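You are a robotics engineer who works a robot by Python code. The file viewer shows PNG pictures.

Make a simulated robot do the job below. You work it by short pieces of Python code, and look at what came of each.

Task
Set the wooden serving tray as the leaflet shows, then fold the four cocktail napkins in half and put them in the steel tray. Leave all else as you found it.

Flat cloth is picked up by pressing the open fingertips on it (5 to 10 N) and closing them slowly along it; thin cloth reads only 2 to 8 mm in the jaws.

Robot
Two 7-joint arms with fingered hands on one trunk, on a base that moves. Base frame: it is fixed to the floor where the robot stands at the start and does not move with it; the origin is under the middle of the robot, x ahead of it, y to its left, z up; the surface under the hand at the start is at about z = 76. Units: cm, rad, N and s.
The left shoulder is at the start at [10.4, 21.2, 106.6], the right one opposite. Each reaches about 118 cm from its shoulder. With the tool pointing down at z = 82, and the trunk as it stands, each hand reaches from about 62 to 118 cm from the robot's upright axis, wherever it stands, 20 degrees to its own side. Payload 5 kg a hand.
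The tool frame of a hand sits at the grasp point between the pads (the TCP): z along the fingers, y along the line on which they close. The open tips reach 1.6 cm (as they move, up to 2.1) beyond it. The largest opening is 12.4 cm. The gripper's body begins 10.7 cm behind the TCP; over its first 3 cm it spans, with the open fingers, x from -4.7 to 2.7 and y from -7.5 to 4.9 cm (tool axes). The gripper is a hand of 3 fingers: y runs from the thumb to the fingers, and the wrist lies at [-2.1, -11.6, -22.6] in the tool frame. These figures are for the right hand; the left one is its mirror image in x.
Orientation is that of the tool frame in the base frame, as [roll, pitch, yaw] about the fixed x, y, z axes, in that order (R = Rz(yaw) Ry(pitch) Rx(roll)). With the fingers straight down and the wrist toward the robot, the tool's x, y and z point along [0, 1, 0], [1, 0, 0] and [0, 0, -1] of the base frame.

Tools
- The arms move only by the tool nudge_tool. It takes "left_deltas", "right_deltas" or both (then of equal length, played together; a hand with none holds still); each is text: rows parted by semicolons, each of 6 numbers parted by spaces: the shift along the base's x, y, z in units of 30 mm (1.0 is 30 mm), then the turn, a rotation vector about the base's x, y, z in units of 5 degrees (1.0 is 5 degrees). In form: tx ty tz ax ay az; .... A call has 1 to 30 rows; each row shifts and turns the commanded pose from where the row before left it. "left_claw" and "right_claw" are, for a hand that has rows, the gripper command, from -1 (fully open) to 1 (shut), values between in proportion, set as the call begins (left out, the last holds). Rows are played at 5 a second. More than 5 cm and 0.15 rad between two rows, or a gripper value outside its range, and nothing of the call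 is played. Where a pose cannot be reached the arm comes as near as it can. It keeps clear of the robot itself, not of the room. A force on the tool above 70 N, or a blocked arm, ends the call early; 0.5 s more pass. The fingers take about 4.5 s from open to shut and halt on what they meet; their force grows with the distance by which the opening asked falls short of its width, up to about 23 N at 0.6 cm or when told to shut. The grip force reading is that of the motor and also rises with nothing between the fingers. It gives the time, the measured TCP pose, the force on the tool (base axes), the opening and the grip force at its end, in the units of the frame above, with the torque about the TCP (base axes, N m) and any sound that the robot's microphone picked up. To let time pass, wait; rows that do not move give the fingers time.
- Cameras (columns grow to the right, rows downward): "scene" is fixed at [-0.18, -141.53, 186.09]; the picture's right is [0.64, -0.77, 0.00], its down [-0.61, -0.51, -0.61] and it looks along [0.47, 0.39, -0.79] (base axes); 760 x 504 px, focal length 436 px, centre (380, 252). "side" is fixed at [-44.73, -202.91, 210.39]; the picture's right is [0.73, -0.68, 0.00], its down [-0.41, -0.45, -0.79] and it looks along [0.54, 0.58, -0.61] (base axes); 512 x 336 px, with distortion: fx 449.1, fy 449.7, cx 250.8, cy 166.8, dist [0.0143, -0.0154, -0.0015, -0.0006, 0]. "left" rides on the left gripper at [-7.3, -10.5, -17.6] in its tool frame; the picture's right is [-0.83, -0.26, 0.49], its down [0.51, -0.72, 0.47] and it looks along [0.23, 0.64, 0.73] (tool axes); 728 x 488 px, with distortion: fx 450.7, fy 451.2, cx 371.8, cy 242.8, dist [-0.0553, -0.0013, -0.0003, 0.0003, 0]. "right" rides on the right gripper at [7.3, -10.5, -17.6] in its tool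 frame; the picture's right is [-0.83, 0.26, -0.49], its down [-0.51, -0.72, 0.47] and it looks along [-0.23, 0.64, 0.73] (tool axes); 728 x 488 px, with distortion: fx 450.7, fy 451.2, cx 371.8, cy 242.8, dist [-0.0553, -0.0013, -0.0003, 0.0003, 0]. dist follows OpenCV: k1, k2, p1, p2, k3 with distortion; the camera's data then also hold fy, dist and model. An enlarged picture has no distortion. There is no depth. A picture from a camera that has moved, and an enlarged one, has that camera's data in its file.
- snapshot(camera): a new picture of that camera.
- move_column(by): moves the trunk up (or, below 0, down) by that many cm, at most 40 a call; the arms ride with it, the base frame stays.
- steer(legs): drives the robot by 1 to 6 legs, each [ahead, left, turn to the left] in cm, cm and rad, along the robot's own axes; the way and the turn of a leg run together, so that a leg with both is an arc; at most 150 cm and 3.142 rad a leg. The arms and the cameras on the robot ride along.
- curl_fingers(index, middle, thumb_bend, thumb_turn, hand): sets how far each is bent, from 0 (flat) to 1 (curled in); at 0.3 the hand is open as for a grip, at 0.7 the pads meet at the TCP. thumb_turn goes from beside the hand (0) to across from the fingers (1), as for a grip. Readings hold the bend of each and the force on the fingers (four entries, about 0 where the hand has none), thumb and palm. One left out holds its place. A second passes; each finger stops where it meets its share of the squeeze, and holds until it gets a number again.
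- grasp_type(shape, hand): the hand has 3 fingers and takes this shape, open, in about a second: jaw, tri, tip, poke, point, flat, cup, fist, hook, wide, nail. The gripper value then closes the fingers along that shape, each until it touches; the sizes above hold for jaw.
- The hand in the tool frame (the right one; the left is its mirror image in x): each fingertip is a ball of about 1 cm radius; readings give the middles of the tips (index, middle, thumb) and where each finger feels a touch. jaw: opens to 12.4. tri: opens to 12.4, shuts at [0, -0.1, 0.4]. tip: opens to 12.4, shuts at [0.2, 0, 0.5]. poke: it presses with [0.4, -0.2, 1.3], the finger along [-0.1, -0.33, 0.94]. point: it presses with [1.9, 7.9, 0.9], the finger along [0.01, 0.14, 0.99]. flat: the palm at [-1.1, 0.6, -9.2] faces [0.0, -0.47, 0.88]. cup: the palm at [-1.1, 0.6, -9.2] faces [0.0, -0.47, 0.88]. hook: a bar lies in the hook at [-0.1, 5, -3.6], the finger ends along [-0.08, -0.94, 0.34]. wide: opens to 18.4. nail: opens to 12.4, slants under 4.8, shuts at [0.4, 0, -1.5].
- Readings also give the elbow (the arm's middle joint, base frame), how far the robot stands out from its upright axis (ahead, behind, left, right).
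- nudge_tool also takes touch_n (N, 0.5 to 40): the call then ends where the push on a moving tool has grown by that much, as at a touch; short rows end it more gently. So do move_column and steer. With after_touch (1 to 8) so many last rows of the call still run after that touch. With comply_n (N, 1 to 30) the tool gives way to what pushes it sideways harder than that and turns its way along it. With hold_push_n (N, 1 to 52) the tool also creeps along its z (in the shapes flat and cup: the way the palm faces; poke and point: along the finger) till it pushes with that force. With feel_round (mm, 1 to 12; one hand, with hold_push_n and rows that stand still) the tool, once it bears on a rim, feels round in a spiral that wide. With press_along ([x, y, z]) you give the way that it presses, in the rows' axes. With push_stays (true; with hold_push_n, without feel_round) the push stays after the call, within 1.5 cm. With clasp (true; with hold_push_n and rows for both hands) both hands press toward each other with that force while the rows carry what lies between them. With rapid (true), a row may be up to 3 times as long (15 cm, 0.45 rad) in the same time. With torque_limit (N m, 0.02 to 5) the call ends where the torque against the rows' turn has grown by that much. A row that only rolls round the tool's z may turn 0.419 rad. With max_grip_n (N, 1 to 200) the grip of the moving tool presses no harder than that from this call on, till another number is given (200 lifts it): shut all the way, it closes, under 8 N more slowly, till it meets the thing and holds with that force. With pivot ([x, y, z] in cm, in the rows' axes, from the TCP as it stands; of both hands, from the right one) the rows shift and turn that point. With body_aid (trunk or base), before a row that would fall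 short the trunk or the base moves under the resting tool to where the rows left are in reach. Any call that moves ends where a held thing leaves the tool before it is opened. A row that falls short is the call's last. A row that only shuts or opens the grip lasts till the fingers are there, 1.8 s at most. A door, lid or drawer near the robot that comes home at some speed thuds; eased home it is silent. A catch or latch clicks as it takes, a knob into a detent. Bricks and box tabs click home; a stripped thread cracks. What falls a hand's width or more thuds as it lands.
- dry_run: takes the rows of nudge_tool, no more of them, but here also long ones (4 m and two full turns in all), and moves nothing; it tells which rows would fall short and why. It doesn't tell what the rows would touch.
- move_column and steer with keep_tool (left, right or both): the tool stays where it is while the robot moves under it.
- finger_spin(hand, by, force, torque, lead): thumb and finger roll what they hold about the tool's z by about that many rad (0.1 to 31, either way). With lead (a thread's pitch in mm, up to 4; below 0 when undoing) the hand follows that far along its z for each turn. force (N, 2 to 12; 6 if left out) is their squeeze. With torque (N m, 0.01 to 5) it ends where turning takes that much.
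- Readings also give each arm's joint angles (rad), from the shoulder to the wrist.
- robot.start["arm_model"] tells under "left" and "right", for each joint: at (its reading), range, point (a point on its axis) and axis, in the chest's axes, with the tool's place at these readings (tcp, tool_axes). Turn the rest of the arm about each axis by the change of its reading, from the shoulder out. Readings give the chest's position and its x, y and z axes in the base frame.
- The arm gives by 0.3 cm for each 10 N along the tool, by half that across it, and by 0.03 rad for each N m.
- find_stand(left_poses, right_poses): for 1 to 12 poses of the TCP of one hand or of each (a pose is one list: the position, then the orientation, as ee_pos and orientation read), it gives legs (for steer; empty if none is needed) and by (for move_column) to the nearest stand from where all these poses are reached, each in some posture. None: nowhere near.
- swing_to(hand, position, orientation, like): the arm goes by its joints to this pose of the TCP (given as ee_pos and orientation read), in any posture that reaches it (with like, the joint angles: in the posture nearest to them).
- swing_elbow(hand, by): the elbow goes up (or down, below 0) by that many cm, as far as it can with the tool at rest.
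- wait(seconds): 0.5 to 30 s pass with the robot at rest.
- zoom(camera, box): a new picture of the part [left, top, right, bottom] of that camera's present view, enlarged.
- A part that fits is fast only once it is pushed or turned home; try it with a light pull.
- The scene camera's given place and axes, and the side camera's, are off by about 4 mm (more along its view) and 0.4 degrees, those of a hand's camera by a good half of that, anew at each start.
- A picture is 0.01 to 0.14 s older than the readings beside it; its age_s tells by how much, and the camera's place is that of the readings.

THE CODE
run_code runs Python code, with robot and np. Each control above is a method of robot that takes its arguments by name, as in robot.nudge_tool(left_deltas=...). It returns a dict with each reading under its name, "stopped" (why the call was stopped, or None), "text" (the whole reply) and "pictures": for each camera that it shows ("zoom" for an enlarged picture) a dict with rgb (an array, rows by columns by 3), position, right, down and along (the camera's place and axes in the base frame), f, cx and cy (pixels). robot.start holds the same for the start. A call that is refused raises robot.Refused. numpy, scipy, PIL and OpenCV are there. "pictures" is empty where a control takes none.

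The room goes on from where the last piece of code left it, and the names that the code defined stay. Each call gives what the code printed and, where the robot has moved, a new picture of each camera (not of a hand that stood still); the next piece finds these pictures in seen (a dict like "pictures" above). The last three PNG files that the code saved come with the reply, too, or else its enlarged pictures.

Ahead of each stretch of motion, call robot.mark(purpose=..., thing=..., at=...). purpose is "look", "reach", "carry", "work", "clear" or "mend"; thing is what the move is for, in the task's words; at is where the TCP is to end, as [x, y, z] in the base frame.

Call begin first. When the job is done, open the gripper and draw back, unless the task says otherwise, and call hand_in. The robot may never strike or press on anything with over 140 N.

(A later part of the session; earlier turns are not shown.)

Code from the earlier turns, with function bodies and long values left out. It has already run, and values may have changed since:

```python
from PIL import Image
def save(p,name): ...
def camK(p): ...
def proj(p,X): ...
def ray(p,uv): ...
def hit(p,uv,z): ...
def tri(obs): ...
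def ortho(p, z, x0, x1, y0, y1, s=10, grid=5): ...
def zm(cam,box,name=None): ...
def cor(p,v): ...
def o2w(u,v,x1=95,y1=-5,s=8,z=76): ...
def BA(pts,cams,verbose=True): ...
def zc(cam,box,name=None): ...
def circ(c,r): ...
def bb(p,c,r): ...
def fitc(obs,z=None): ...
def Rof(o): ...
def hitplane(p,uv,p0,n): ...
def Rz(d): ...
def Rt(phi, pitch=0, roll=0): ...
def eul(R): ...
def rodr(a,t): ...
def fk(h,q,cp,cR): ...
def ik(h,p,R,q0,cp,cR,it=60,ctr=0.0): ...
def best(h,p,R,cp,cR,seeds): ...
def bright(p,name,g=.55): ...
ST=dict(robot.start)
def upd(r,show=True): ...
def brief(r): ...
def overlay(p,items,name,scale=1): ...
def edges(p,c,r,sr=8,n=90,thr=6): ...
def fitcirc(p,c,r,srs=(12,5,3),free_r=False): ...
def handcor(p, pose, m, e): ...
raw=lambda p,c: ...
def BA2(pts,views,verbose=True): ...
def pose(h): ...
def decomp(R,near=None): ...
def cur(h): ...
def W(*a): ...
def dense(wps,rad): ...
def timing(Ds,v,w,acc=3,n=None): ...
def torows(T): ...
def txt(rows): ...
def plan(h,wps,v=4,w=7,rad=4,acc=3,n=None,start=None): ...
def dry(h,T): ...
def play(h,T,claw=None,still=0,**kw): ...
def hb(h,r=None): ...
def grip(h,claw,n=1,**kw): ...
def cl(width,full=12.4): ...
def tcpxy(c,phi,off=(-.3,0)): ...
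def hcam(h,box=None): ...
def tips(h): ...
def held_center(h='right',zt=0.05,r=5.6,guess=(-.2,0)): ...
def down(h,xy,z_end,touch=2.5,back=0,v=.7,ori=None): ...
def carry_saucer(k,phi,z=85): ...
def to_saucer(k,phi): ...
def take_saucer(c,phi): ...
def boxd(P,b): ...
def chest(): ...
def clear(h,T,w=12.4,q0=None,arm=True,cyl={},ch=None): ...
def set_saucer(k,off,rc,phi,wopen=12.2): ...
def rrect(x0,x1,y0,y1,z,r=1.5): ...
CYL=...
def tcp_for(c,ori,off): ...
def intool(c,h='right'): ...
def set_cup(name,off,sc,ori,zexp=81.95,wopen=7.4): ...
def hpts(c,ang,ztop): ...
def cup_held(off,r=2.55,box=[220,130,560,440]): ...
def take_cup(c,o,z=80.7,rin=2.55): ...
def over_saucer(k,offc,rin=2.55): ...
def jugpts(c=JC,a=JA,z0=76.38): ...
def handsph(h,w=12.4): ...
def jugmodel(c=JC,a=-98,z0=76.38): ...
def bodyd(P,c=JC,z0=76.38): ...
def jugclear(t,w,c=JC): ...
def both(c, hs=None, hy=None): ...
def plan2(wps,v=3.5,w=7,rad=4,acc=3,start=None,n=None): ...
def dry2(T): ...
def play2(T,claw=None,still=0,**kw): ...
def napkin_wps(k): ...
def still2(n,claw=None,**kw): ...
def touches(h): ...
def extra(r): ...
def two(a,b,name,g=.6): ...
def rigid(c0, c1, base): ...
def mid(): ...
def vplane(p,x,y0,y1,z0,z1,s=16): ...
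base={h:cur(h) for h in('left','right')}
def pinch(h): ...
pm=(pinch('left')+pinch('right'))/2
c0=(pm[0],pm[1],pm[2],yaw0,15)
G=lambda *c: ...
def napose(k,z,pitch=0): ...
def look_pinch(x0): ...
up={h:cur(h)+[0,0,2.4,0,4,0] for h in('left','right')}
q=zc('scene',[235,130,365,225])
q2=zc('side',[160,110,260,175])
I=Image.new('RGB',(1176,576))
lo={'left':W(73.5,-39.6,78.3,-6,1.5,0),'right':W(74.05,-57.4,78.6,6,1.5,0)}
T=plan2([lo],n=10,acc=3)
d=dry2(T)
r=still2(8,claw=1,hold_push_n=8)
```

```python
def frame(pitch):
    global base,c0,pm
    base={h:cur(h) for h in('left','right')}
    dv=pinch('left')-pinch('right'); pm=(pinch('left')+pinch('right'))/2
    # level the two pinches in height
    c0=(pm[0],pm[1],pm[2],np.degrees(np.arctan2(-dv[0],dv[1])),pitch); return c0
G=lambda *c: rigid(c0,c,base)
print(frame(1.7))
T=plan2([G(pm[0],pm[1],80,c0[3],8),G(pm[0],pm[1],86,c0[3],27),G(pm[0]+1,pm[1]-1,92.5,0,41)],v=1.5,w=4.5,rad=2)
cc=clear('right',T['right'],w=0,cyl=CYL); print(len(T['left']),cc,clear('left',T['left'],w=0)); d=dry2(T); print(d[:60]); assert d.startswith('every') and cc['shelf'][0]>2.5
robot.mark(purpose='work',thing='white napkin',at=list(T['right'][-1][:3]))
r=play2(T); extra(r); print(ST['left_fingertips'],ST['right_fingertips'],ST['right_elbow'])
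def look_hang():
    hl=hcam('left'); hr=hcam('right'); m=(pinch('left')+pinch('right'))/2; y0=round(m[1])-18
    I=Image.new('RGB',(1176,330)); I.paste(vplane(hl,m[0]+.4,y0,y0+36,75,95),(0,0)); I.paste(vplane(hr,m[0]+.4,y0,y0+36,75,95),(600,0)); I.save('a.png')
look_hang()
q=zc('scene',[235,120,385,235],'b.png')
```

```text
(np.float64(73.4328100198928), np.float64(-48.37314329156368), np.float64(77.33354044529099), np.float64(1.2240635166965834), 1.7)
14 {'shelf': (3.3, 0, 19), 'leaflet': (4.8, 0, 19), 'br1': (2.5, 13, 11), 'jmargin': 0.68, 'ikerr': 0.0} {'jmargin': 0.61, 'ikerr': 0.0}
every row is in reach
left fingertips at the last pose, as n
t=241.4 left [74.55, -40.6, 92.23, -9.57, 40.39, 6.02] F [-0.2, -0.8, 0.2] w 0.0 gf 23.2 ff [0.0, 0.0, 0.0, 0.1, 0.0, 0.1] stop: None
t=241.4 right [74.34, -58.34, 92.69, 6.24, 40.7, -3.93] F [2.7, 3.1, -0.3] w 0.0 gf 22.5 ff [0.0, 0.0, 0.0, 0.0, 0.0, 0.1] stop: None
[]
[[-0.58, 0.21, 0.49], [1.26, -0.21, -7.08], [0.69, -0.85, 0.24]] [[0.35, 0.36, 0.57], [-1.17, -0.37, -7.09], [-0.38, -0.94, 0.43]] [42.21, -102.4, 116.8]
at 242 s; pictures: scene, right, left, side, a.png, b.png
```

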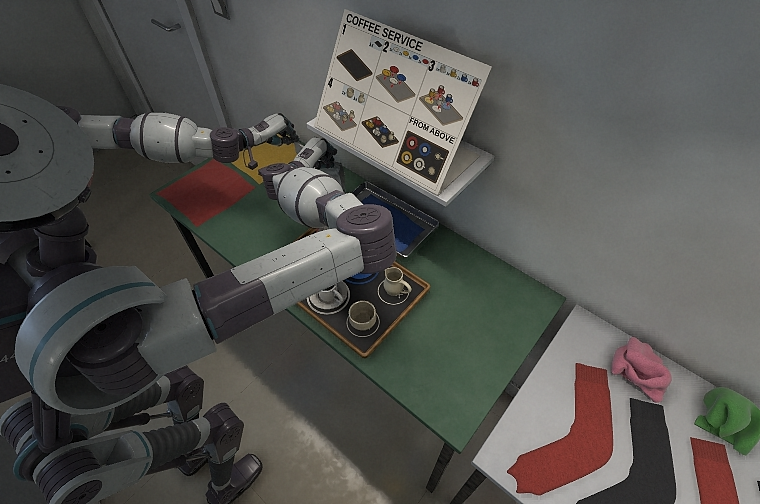

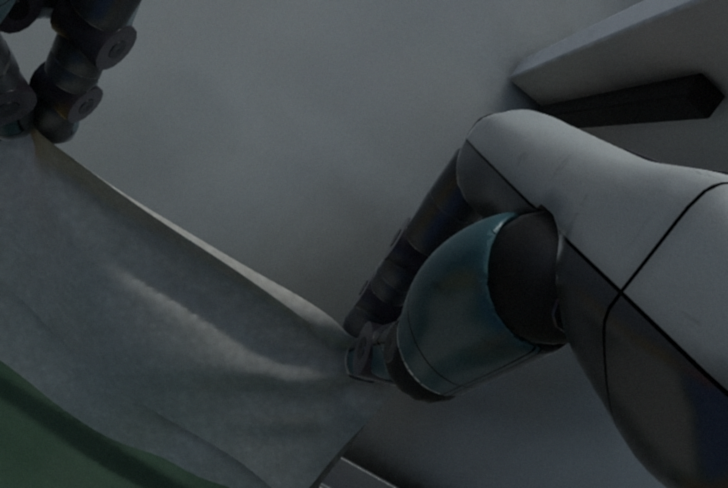

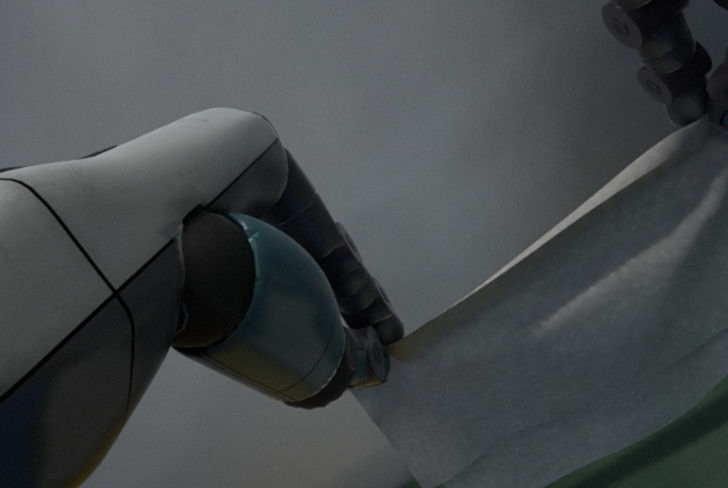

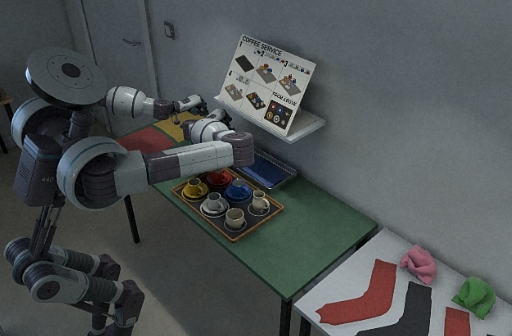

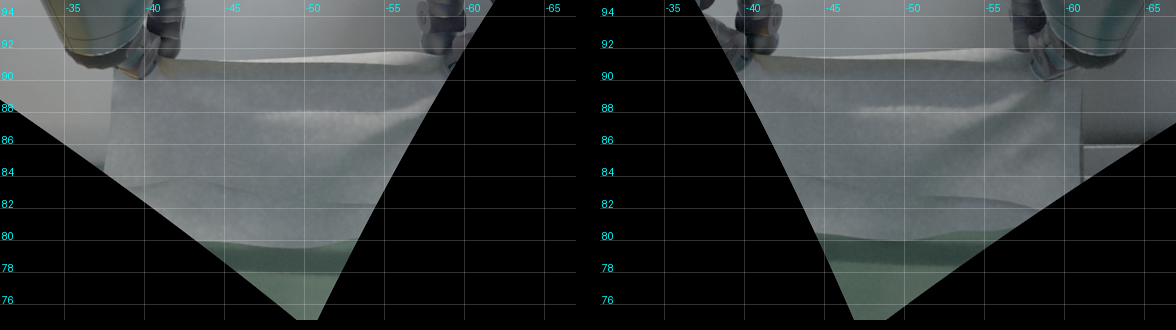

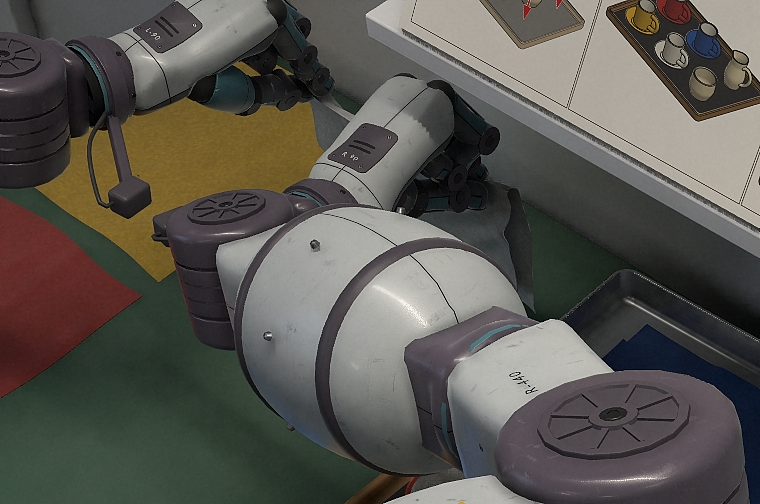

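```python
def st(p,lo=1,hi=99.5):
    a=np.asarray(p['rgb']).astype(float); l,h=np.percentile(a,[lo,hi]); q=dict(p); q['rgb']=np.clip((a-l)/(h-l)*255,0,255); return q
two(st(hcam('left',[340,180,728,488])),st(hcam('right',[0,180,400,488])),'a.png',.9)
q=zc('scene',[305,140,365,190]); bright(st(q),'b.png',.7)
q=zc('side',[205,115,265,160]); bright(st(q),'c.png',.7)
```

```text
at 242 s; pictures: a.png, b.png, c.png
```

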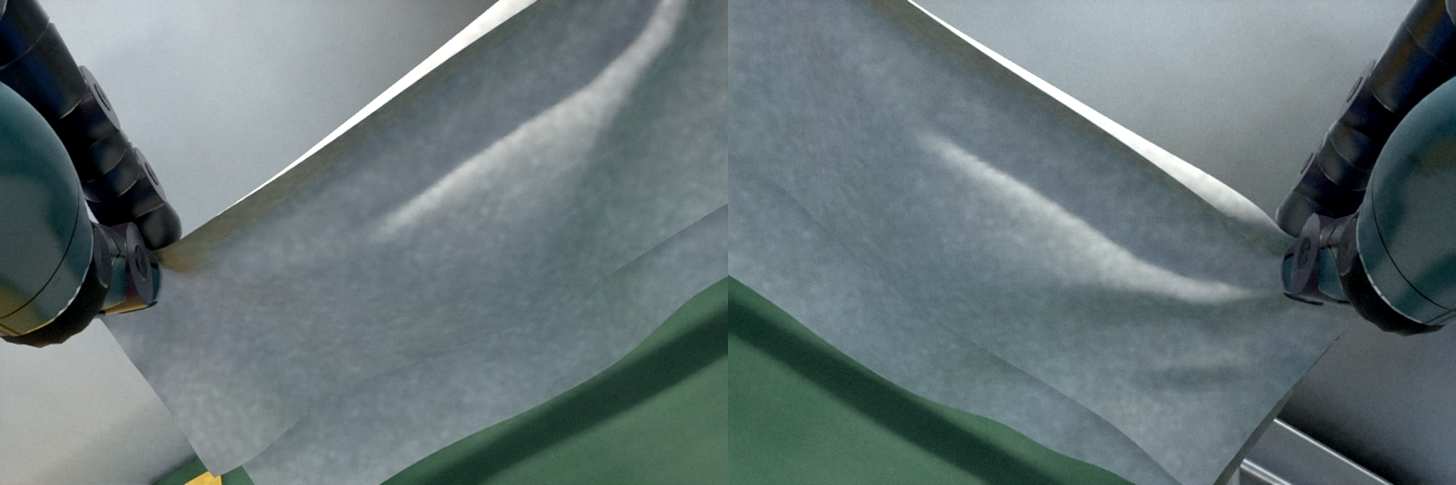

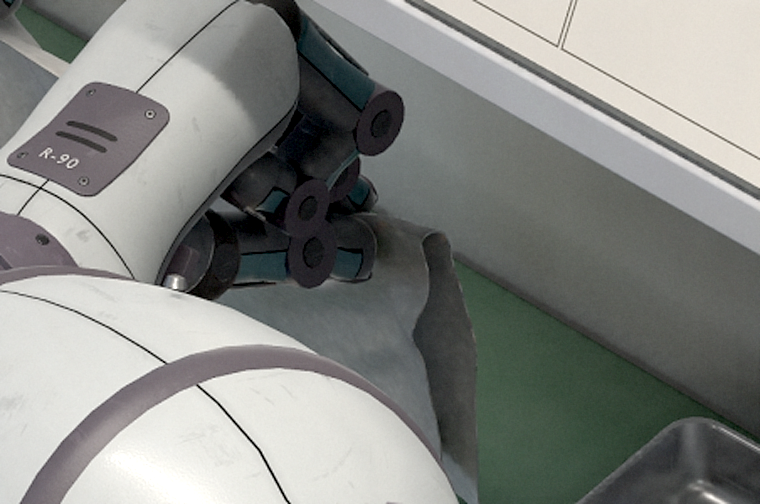

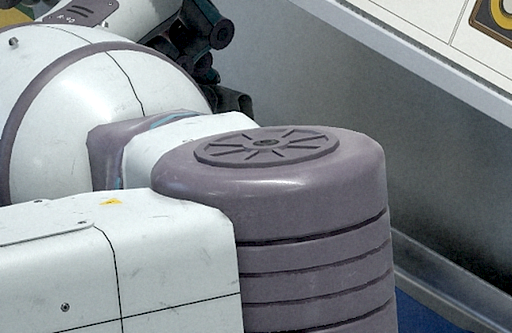

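```python
print(frame(40.6))
wp=[G(62,-48.6,93,0,30),G(54.5,-48.6,92,0,24),G(53,-48.6,88.8,0,22),G(42.5,-48.6,78.9,0,8)]
T=plan2(wp,v=1.9,w=4,rad=[5,2,2])
print(len(T['left']),clear('right',T['right'],w=0,cyl=CYL),clear('left',T['left'],w=0)); d=dry2(T); print(d[:200]); assert d.startswith('every')
robot.mark(purpose='mend',thing='white napkin',at=list(T['right'][-1][:3]))
r=play2(T); extra(r); print(ST['left_elbow'],ST['right_elbow'])
r=still2(5,claw=cl(3.2))
def look_table(x0,yc=None,z=76.5):
    hl=hcam('left'); hr=hcam('right'); y0=round(mid()[1] if yc is None else yc)-18
    I=Image.new('RGB',(1176,576)); I.paste(ortho(hl,z,x0,x0+36,y0,y0+36,s=16),(0,0)); I.paste(ortho(hr,z,x0,x0+36,y0,y0+36,s=16),(600,0)); I.point(lambda v:255*(v/255)**.8).save('c.png')
look_table(30)
two(st(hcam('left',[330,0,728,400])),st(hcam('right',[0,0,400,400])),'a.png',1.3)
```

```text
(np.float64(74.50143471110601), np.float64(-49.44190691172636), np.float64(91.93703795805335), np.float64(-0.33279926569704765), 40.6)
23 {'shelf': (4.1, 5, 11), 'br1': (2.8, 3, 11), 'jmargin': 0.24, 'ikerr': 0.0} {'jmargin': 0.11, 'ikerr': 0.0}
every row is in reach
left fingertips at the last pose, as now bent (base frame): [[42.9, -40.3, 78.8], [41.6, -38.5, 86.2], [41.9, -39.0, 78.7]]
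right fingertips at the last pose, as now bent (base f
t=247.1 left [42.65, -39.8, 79.12, -6.9, 8.51, 0.98] F [-0.1, -1.5, 0.0] w 0.0 gf 23.3 ff [0.0, 0.1, 0.0, 0.0, 0.0, 0.0] stop: None
t=247.1 right [42.81, -57.5, 79.56, 5.12, 8.17, -0.46] F [0.5, 2.0, 0.0] w 0.0 gf 23.0 ff [0.0, 0.0, 0.0, 0.1, 0.1, 0.0] stop: None
[]
[7.11, -0.22, 114.51] [40.7, -102.4, 108.9]
t=248.9 left [42.67, -39.77, 79.13, -6.89, 8.4, 0.98] F [-0.1, 0.3, -0.1] w 3.04 gf 0.0 ff [0.0, 0.0, 0.0, 0.0, 0.1, 0.1] stop: None
t=248.9 right [42.85, -57.53, 79.6, 5.12, 8.17, -0.46] F [0.8, 0.2, -0.1] w 3.36 gf 0.0 ff [0.0, 0.1, 0.0, 0.1, 0.0, 0.0] stop: None
at 249 s; pictures: scene, right, left, side, c.png, a.png
```

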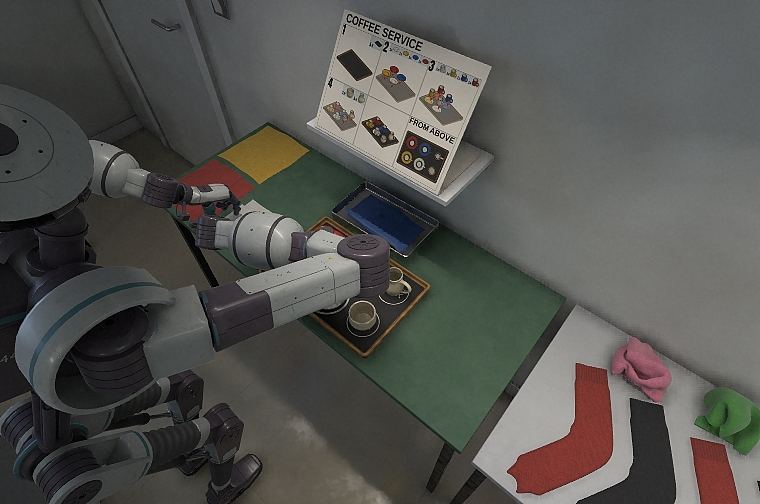

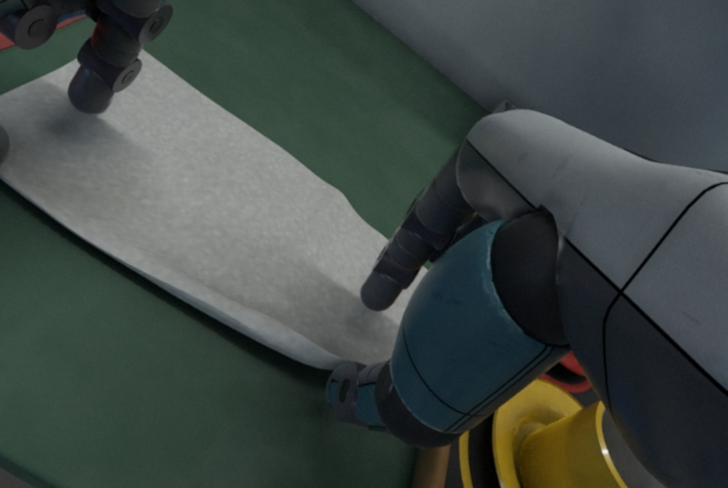

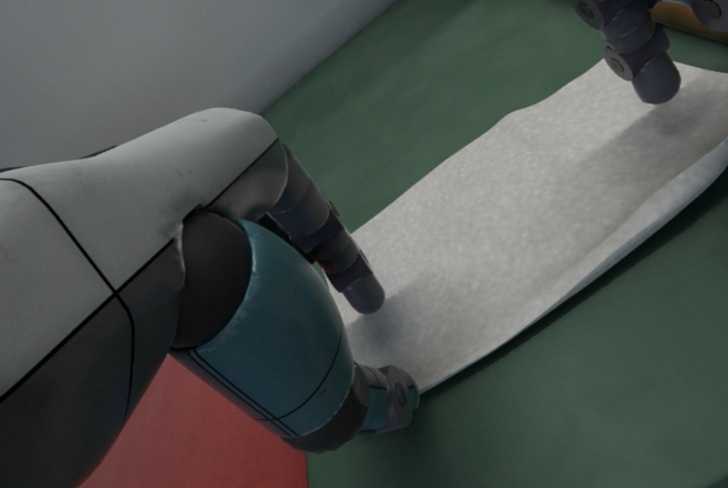

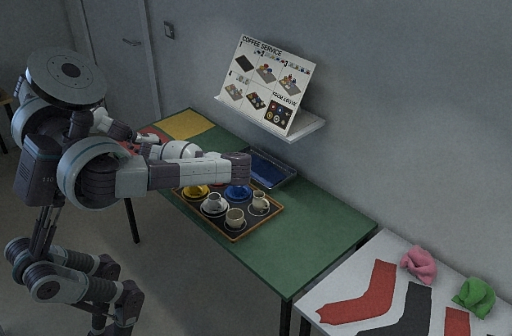

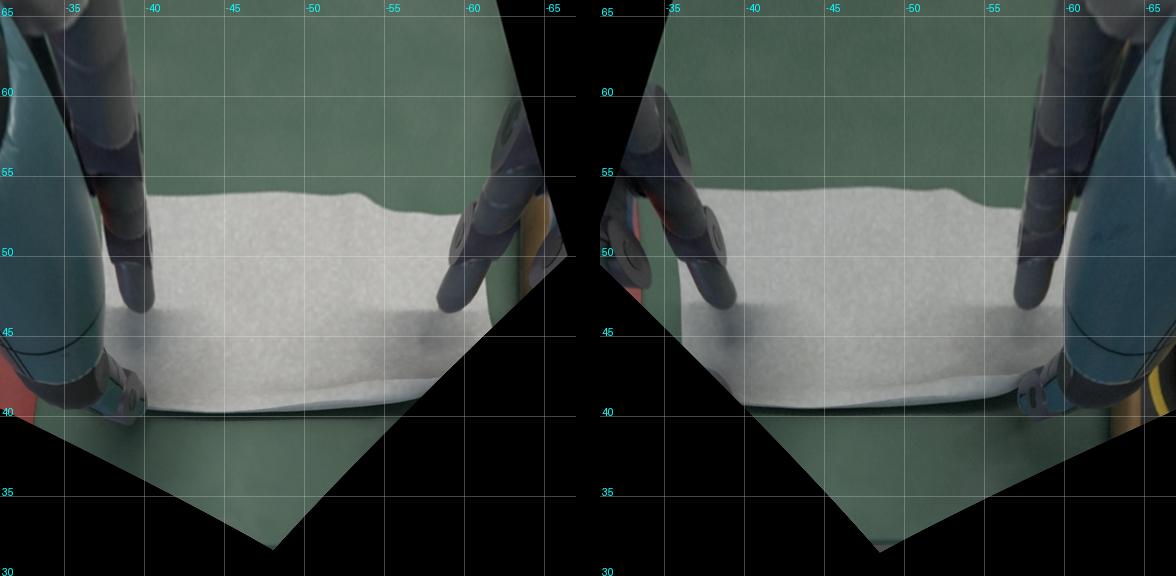

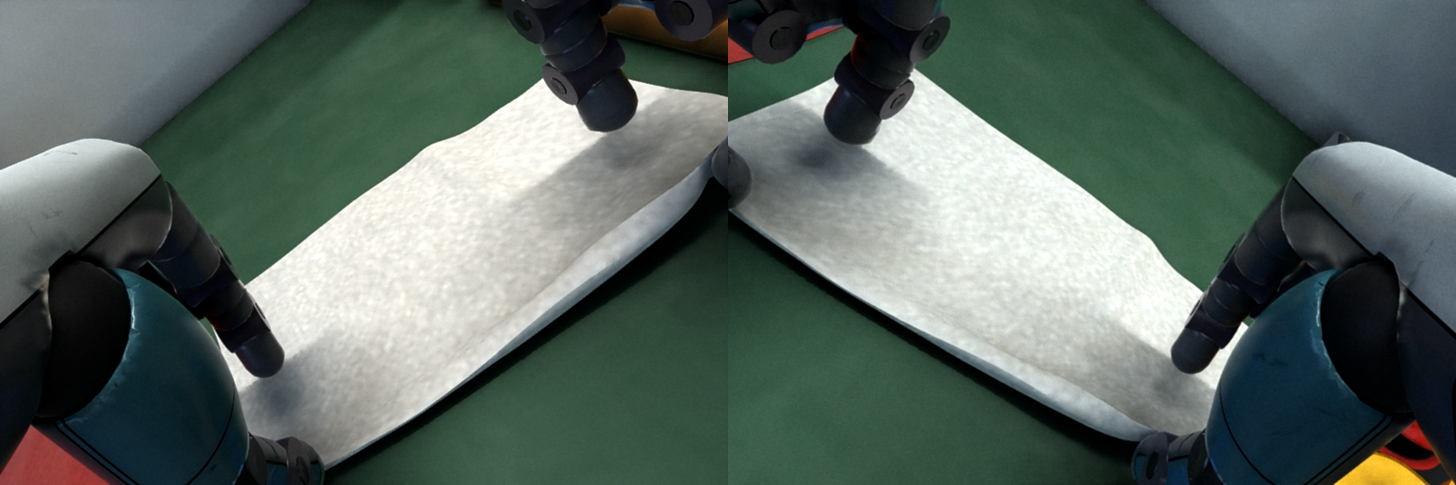

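```python
cl_,cr_=cur('left'),cur('right')
wp=[{'left':W(44,-39.5,81.2,-9,8),'right':W(44,-57,81.6,8,8)},{'left':W(55,-39.2,81,-13,8),'right':W(55,-54.6,81.4,13,8)},{'left':W(55.5,-39.2,78.4,-13,8),'right':W(55.4,-54.6,78.8,13,8)}]
T=plan2(wp,v=2.5,rad=2); d=dry2(T); print(d[:300]); assert d.startswith('every')
robot.mark(purpose='mend',thing='white napkin',at=[79,-54.6,78.3])
r=play2(T)
r=still2(5,hold_push_n=6); extra(r)
def drag(dx,n,push=6):
    k=np.arange(n); prof=np.minimum(1,np.minimum(k+1,n-k)/2); rows=np.zeros((n,6)); rows[:,0]=prof/prof.sum()*dx/3
    r=upd(robot.nudge_tool(left_deltas=txt(rows),right_deltas=txt(rows),hold_push_n=push),False); hb('left'); hb('right',r); extra(r); return r
drag(7,8)
look_table(34)
q=zc('scene',[195,150,345,270],'a.png')
```

```text
every row is in reach
left fingertips at the last pose, as now bent (base frame): [[58.0, -40.0, 78.3], [54.7, -37.7, 84.0], [53.0, -38.6, 77.6]]
right fingertips at the last pose, as now bent (base frame): [[58.0, -53.8, 78.7], [54.5, -56.1, 84.4], [52.9, -55.2, 78.1]]
t=251.1 left [55.49, -39.15, 78.46, -13.01, 7.94, 0.12] F [0.2, 0.5, -0.2] w 3.04 gf 0.0 ff [0.0, 0.0, 0.0, 0.0, 0.0, 0.1] stop: None
t=251.1 right [55.43, -54.61, 78.78, 12.88, 8.23, 0.17] F [0.8, 0.4, -0.4] w 3.36 gf 0.1 ff [0.1, 0.1, 0.1, 0.0, 0.0, 0.0] stop: None
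t=252.6 left [55.48, -39.22, 77.96, -13.01, 7.77, 0.12] F [-0.8, 0.5, 5.4] w 3.04 gf 0.1 ff [0.0, 0.0, 0.1, 0.0, 4.6, 0.0] stop: None
t=252.6 right [55.42, -54.51, 78.22, 12.9, 8.0, 0.41] F [-0.6, 0.9, 6.4] w 3.28 gf 0.0 ff [0.0, 0.1, 0.0, 0.1, 1.0, 0.1] stop: None
['left_mean force: [-0.43, 0.63, 3.52]', 'left_touch: [-, -, [-0.51, -3.15, 1.7]]', 'right_mean force: [-0.14, 0.41, 3.16]', 'right_touch: [-, -, [0.49, -2.98, 1.52]]']
t=254.7 left [62.5, -39.29, 78.01, -13.11, 7.77, 0.0] F [-1.8, 0.3, 4.3] w 3.04 gf 0.0 ff [0.0, 0.0, 0.1, 0.0, 2.8, 0.0] stop: None
t=254.7 right [62.41, -54.59, 78.26, 12.92, 7.88, 0.29] F [-2.4, -0.3, 5.6] w 3.32 gf 0.1 ff [0.0, 0.1, 0.0, 0.0, 5.2, 0.1] stop: None
['left_touch: [-, -, [-0.55, -3.21, 1.55]]', 'right_touch: [-, -, [0.47, -3.24, 1.67]]']
at 255 s; pictures: scene, right, left, side, c.png, a.png
```

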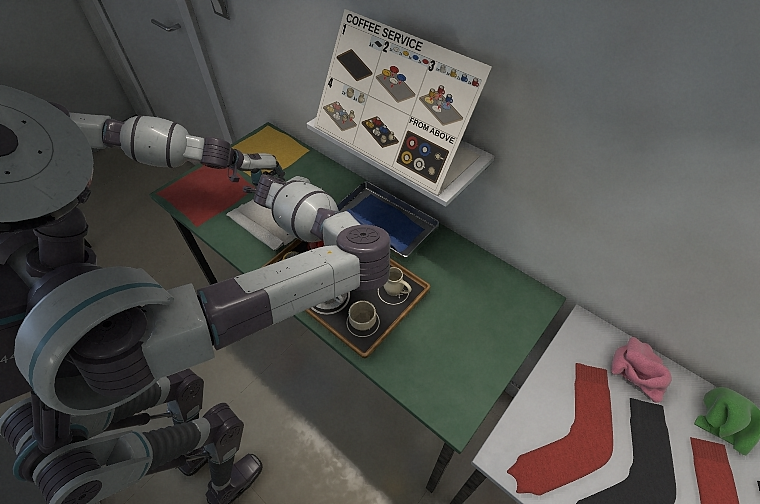

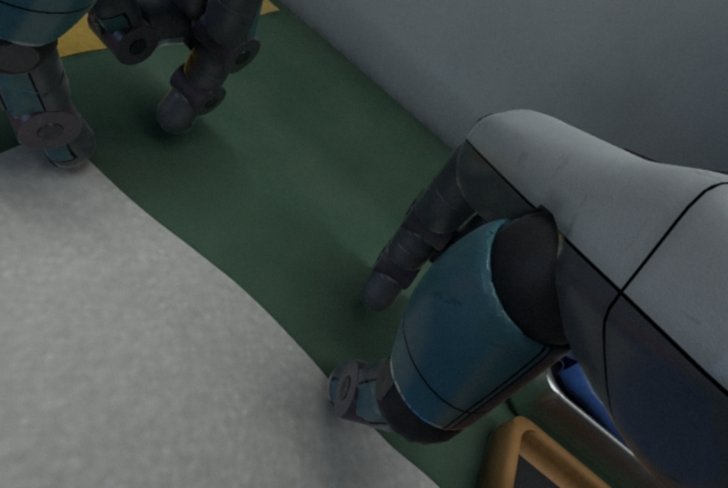

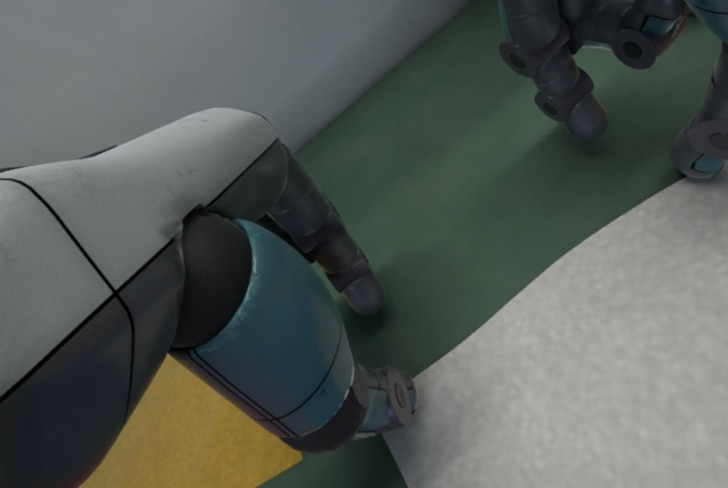

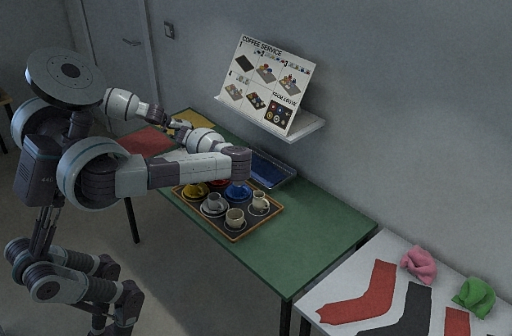

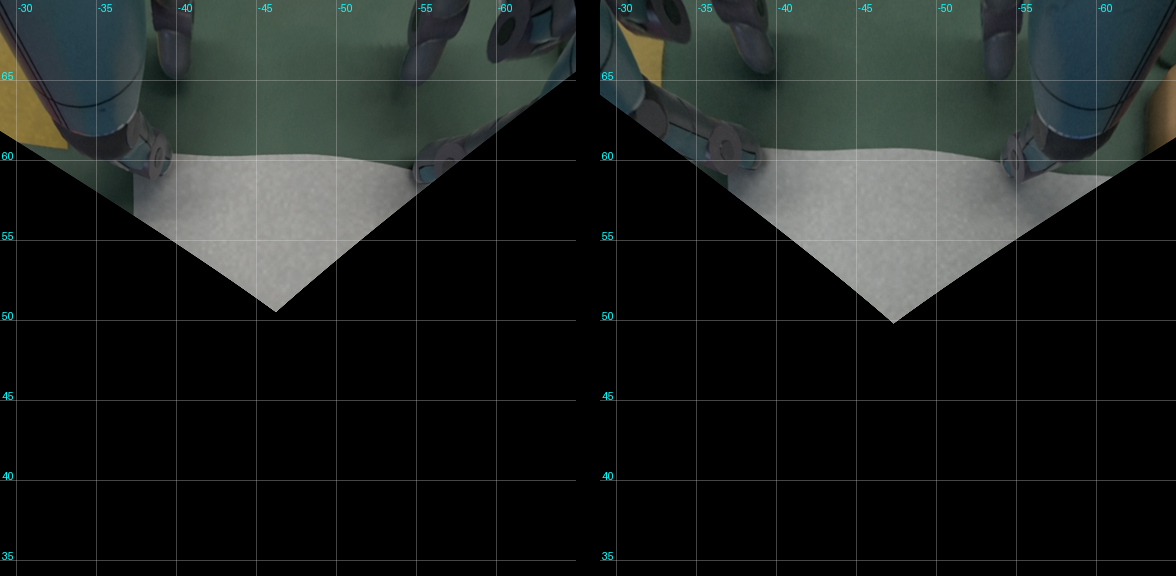

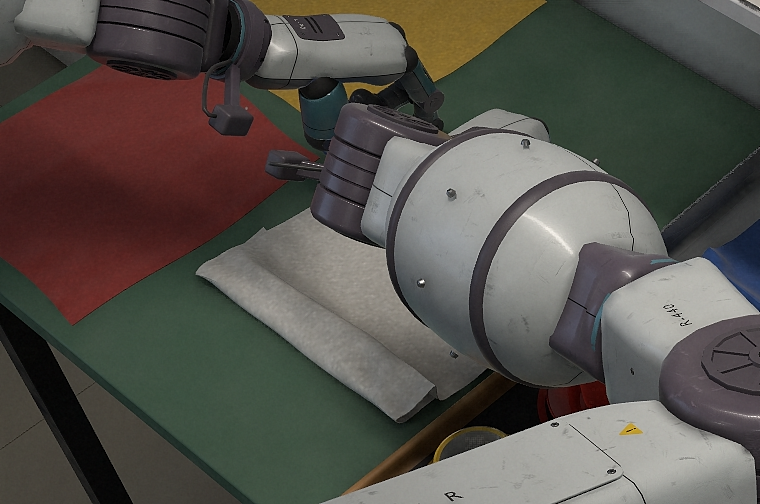

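```python
q=zc('scene',[210,180,310,260],'a.png')
ortho(q,76.6,34,70,-66,-30,s=16).save('c.png')
```

```text
at 255 s; pictures: a.png, c.png
```

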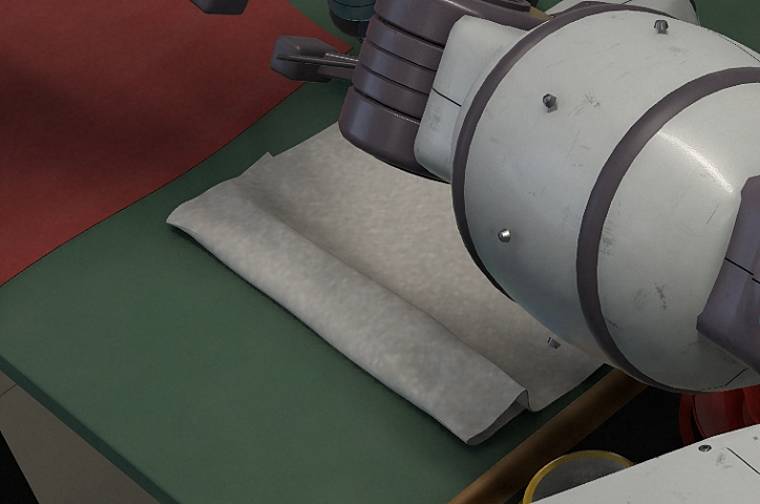

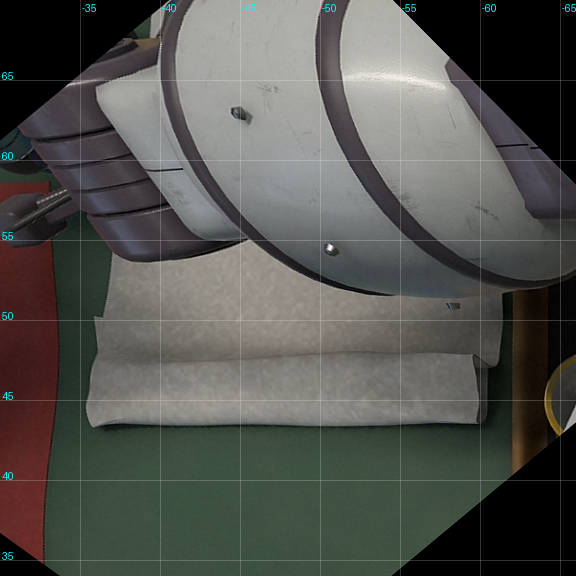

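```python
Tt=np.array([cur('right')+[d,0,0,0,0,0] for d in np.linspace(0,17,8)]); cc=clear('right',Tt,w=3,cyl=CYL); print(cc); assert cc['shelf'][0]>1.5
drag(17,16); print(ST['right_elbow'])
q=zc('scene',[210,140,350,260],'a.png')
ortho(q,76.6,44,80,-66,-30,s=16).save('c.png')
```

```text
{'shelf': (3.5, 7, 19), 'leaflet': (5.6, 7, 19), 'wall': (0.5, 7, 9), 'br1': (2.9, 7, 16), 'jmargin': 0.64, 'ikerr': 0.0}
t=258.7 left [79.44, -39.23, 78.01, -12.99, 7.77, -0.0] F [-2.6, 0.0, 3.8] w 2.96 gf 0.1 ff [0.0, 0.0, 0.0, 0.0, 1.8, 0.1] stop: None
t=258.7 right [79.3, -54.53, 78.38, 12.9, 8.0, 0.41] F [-1.9, 0.4, 4.0] w 3.2 gf 0.0 ff [0.0, 0.0, 0.0, 0.0, 1.5, 0.0] stop: None
['left_touch: [-, -, [-0.51, -3.34, 1.72]]', 'right_touch: [-, -, [0.35, -3.26, 1.67]]']
[42.48, -96.11, 110.2]
at 259 s; pictures: scene, right, left, side, a.png, c.png
```

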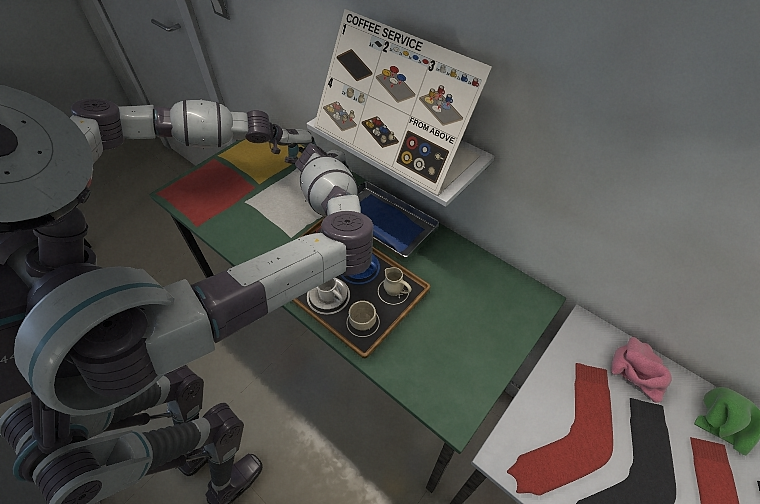

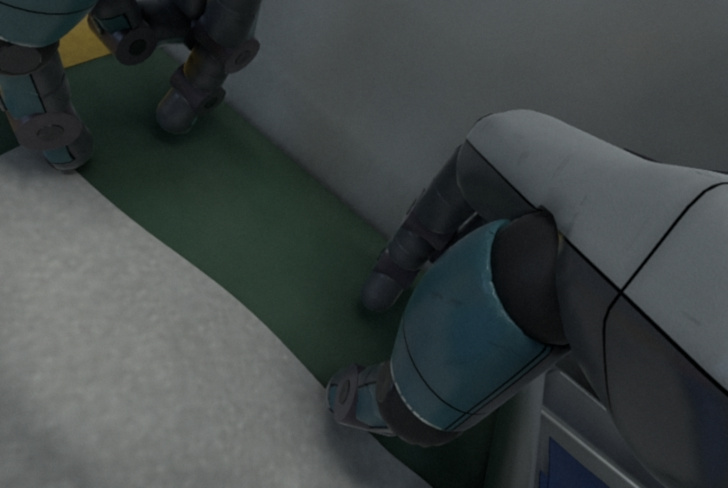

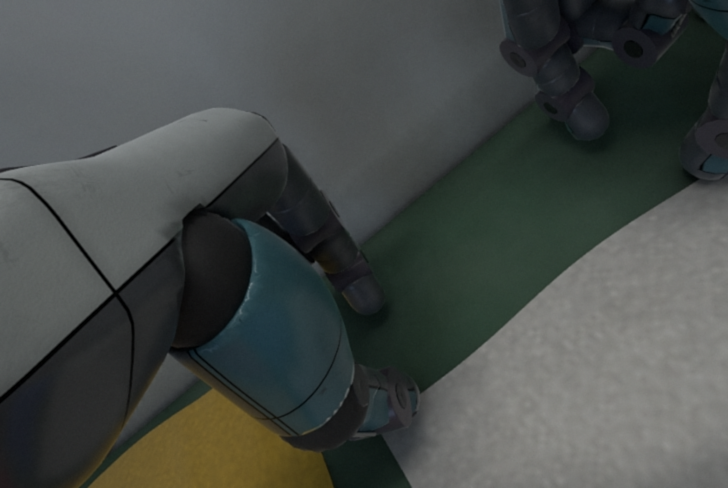

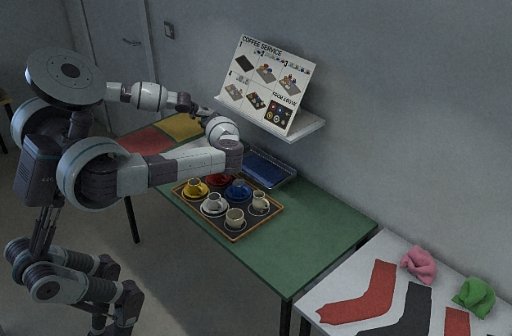

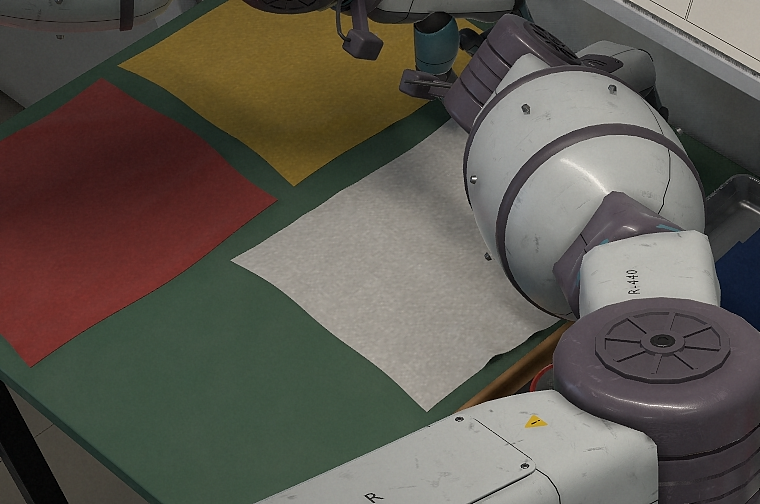

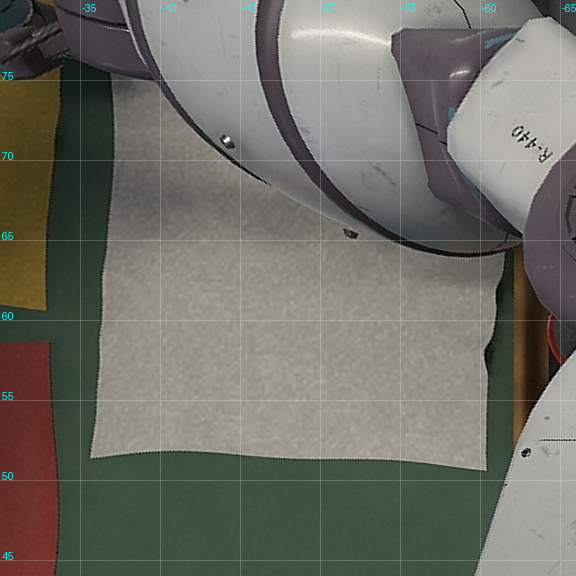

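```python
look_table(50)
cl_,cr_=cur('left'),cur('right')
tl=W(64.2-.2+.4,-40.2,78.1,-8,.5); tr=W(63.3+.3+.4,-57.9,78.5,4,.5)
wp=[{'left':cl_+[-1,0,2,0,4,0],'right':cr_+[-1,0,2,0,4,0]},{'left':tl+[1,0,2.4,0,2,0],'right':tr+[1,0,2.4,0,2,0]},{'left':tl,'right':tr}]
T=plan2(wp,v=2.5,rad=1.5); d=dry2(T); print(d[:100]); cc=clear('right',T['right'],w=3,cyl=CYL); print(cc); assert d.startswith('every') and cc['shelf'][0]>1.5
robot.mark(purpose='reach',thing='white napkin',at=[tr[0],tr[1],77.9])
r=play2(T,claw=cl(5.5)); print(ST['left_fingertips'],ST['right_fingertips'])
robot.mark(purpose='work',thing='white napkin',at=[tr[0],tr[1],77.9])
r=still2(8,hold_push_n=8); extra(r); print(tips('left').round(2),tips('right').round(2),ST['left_wrist_torque'],ST['right_wrist_torque'])
look_table(46)
```

```text
every row is in reach
left fingertips at the last pose, as now bent (base frame): [[67.1, -40.8, 77.
{'shelf': (2.6, 0, 19), 'leaflet': (4.6, 0, 19), 'wall': (0.6, 0, 9), 'br1': (2.9, 1, 16), 'jmargin': 0.64, 'ikerr': 0.0}
t=261.2 left [64.47, -40.17, 77.85, -8.07, 0.72, -0.06] F [-0.6, 0.3, 0.0] w 5.44 gf 0.1 ff [0.0, 0.0, 0.1, 0.0, 0.0, 0.0] stop: None
t=261.2 right [64.15, -57.98, 78.21, 3.96, 0.89, 0.11] F [0.6, 0.5, -0.3] w 5.4 gf 0.1 ff [0.0, 0.0, 0.0, 0.1, 0.0, 0.1] stop: None
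[[0.02, 3.75, 0.5], [1.34, -0.45, -5.5], [0.03, -3.83, 0.32]] [[0.02, 3.71, 0.61], [-1.21, -0.43, -5.76], [0.02, -3.92, 0.46]]
t=263.0 left [64.49, -40.27, 77.55, -8.18, 0.44, -0.11] F [0.2, 0.7, 8.4] w 5.4 gf 0.1 ff [0.0, 0.0, 0.0, 0.0, 7.9, 0.0] stop: None
t=263.0 right [64.12, -57.94, 77.82, 4.08, 0.49, -0.23] F [0.9, -0.7, 6.1] w 5.52 gf 0.0 ff [0.0, 0.0, 0.0, 0.0, 0.9, 0.0] stop: None
['left_mean force: [-0.02, 0.74, 6.52]', 'left_touch: [-, -, [-0.58, -4.24, 1.61]]', 'right_mean force: [0.64, 0.01, 6.18]', 'right_touch: [-, -, [0.46, -4.29, 1.56]]']
[[ 68.21 -40.79  77.08]
 [ 64.2  -38.86  83.04]
 [ 60.7  -39.76  77.07]] [[ 67.82 -57.66  77.24]
 [ 63.73 -59.16  83.58]
 [ 60.41 -58.2   77.41]] [-0.05, 0.35, -0.03] [0.0, 0.32, 0.06]
at 263 s; pictures: scene, right, left, side, c.png
```

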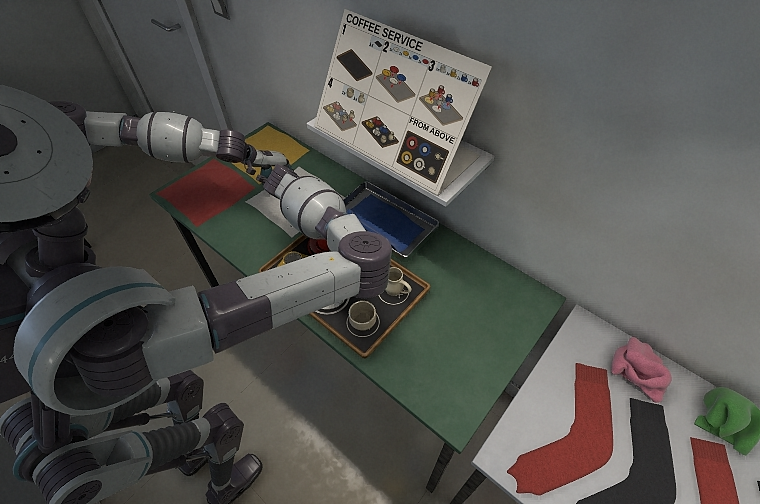

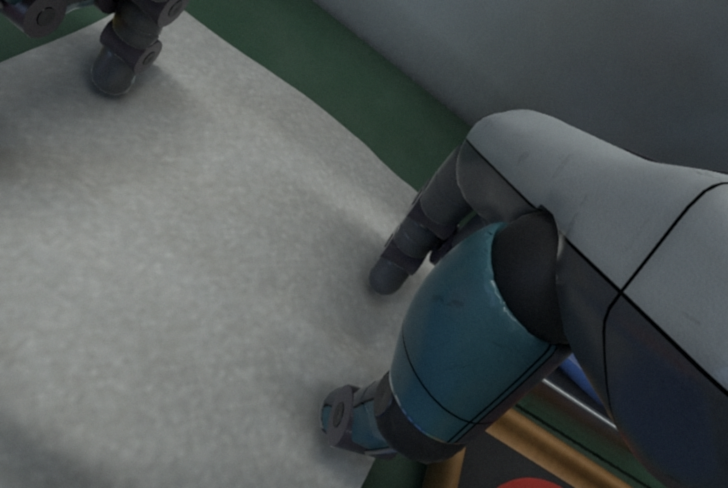

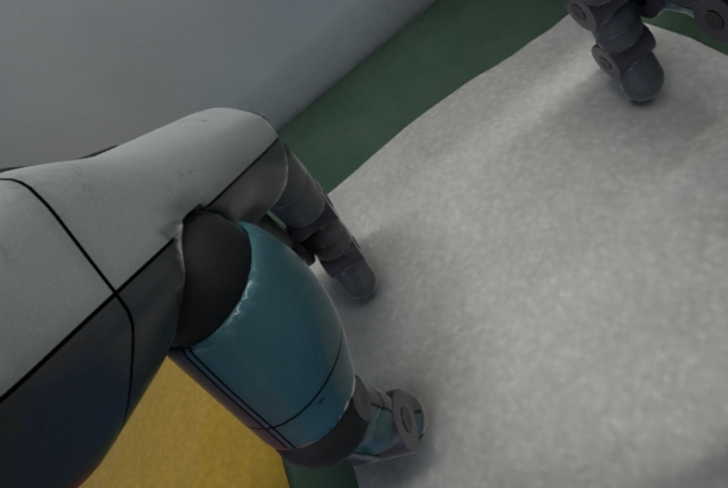

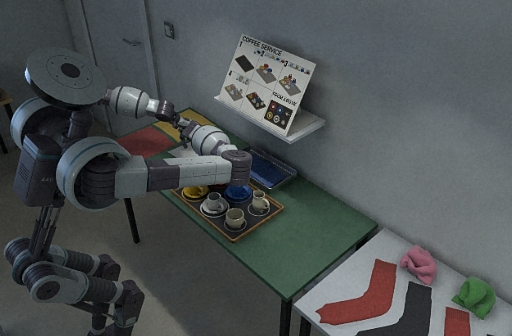

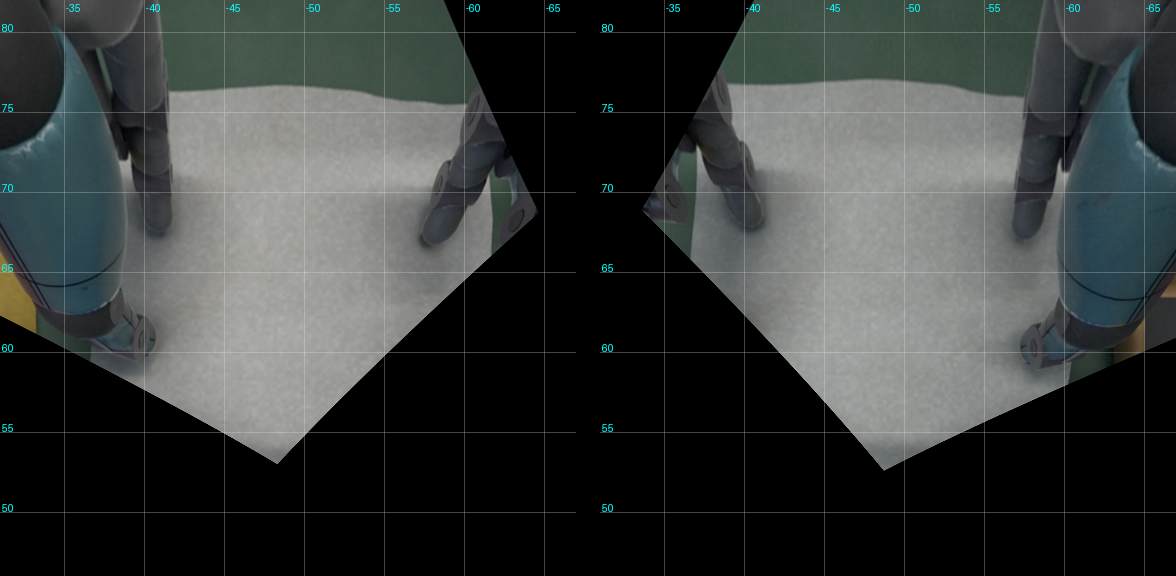

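```python
def tiprows(dp,n=4):
    rows=np.zeros((n,6)); rows[:2,4]=-dp/5/2; return rows
def balance(dl,dr,push=8,n=4):
    r=upd(robot.nudge_tool(left_deltas=txt(tiprows(dl,n)),right_deltas=txt(tiprows(dr,n)),hold_push_n=push),False); hb('left'); hb('right',r); extra(r)
    print(ST['left_wrist_torque'],ST['right_wrist_torque'])
balance(-1.0,-1.0)
```

```text
t=264.1 left [64.51, -40.28, 77.53, -8.3, -0.09, -0.17] F [-0.1, 0.4, 7.8] w 5.48 gf 0.0 ff [3.1, 0.1, 0.1, 0.0, 2.2, 0.0] stop: None
t=264.1 right [64.21, -57.9, 77.84, 4.31, 0.21, 0.11] F [0.2, -0.2, 6.4] w 5.56 gf 0.0 ff [3.6, 0.0, 0.1, 0.0, 0.0, 0.0] stop: None
['left_mean force: [-0.24, 0.44, 7.71]', 'left_touch: [[-0.4, 4.0, 1.63], -, [-0.46, -4.36, 1.54]]', 'right_mean force: [0.48, -0.44, 6.81]', 'right_touch: [[0.37, 3.97, 1.6], -, -]']
[-0.04, -0.05, 0.06] [0.03, -0.05, 0.0]
at 264 s; pictures: scene, side
```

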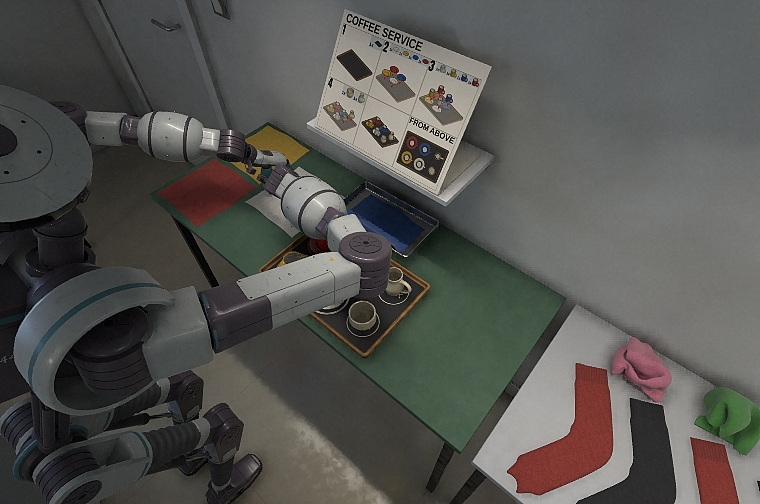

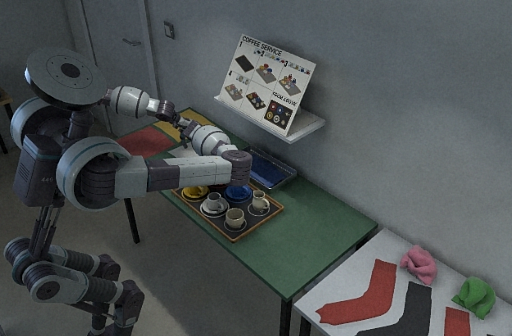

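```python
r=still2(8,claw=1,hold_push_n=8); extra(r); print(ST['left_fingertips'],ST['right_fingertips'])
look_pinch(46)
q=zc('scene',[210,140,350,260]); ortho(q,76.6,46,82,-66,-30,s=16).save('b.png')
```

```text
t=270.8 left [64.44, -40.33, 77.57, -8.3, -0.26, -0.17] F [-2.2, 1.0, 9.9] w 0.0 gf 23.1 ff [0.0, 0.1, 0.0, 0.0, 0.0, 0.0] stop: None
t=270.8 right [64.14, -57.96, 77.77, 4.19, 0.09, 0.11] F [-2.5, -1.3, 6.4] w 1.44 gf 23.1 ff [7.0, 0.0, 0.0, 0.0, 0.0, 0.0] stop: None
['left_mean force: [-1.26, 0.19, 8.01]', 'right_mean force: [-1.9, -1.02, 6.56]', 'right_touch: [[0.54, 2.67, 1.5], -, -]']
[[-0.39, 0.59, 0.57], [1.33, -0.35, -7.15], [0.18, -0.83, 0.39]] [[0.2, 2.52, 0.33], [-1.34, -0.32, -6.97], [0.09, 0.59, 0.1]]
[ 64.3  -40.42  77.09] [ 65.68 -57.7   77.56]
at 272 s; pictures: scene, right, left, side, a.png, c.png, b.png
```

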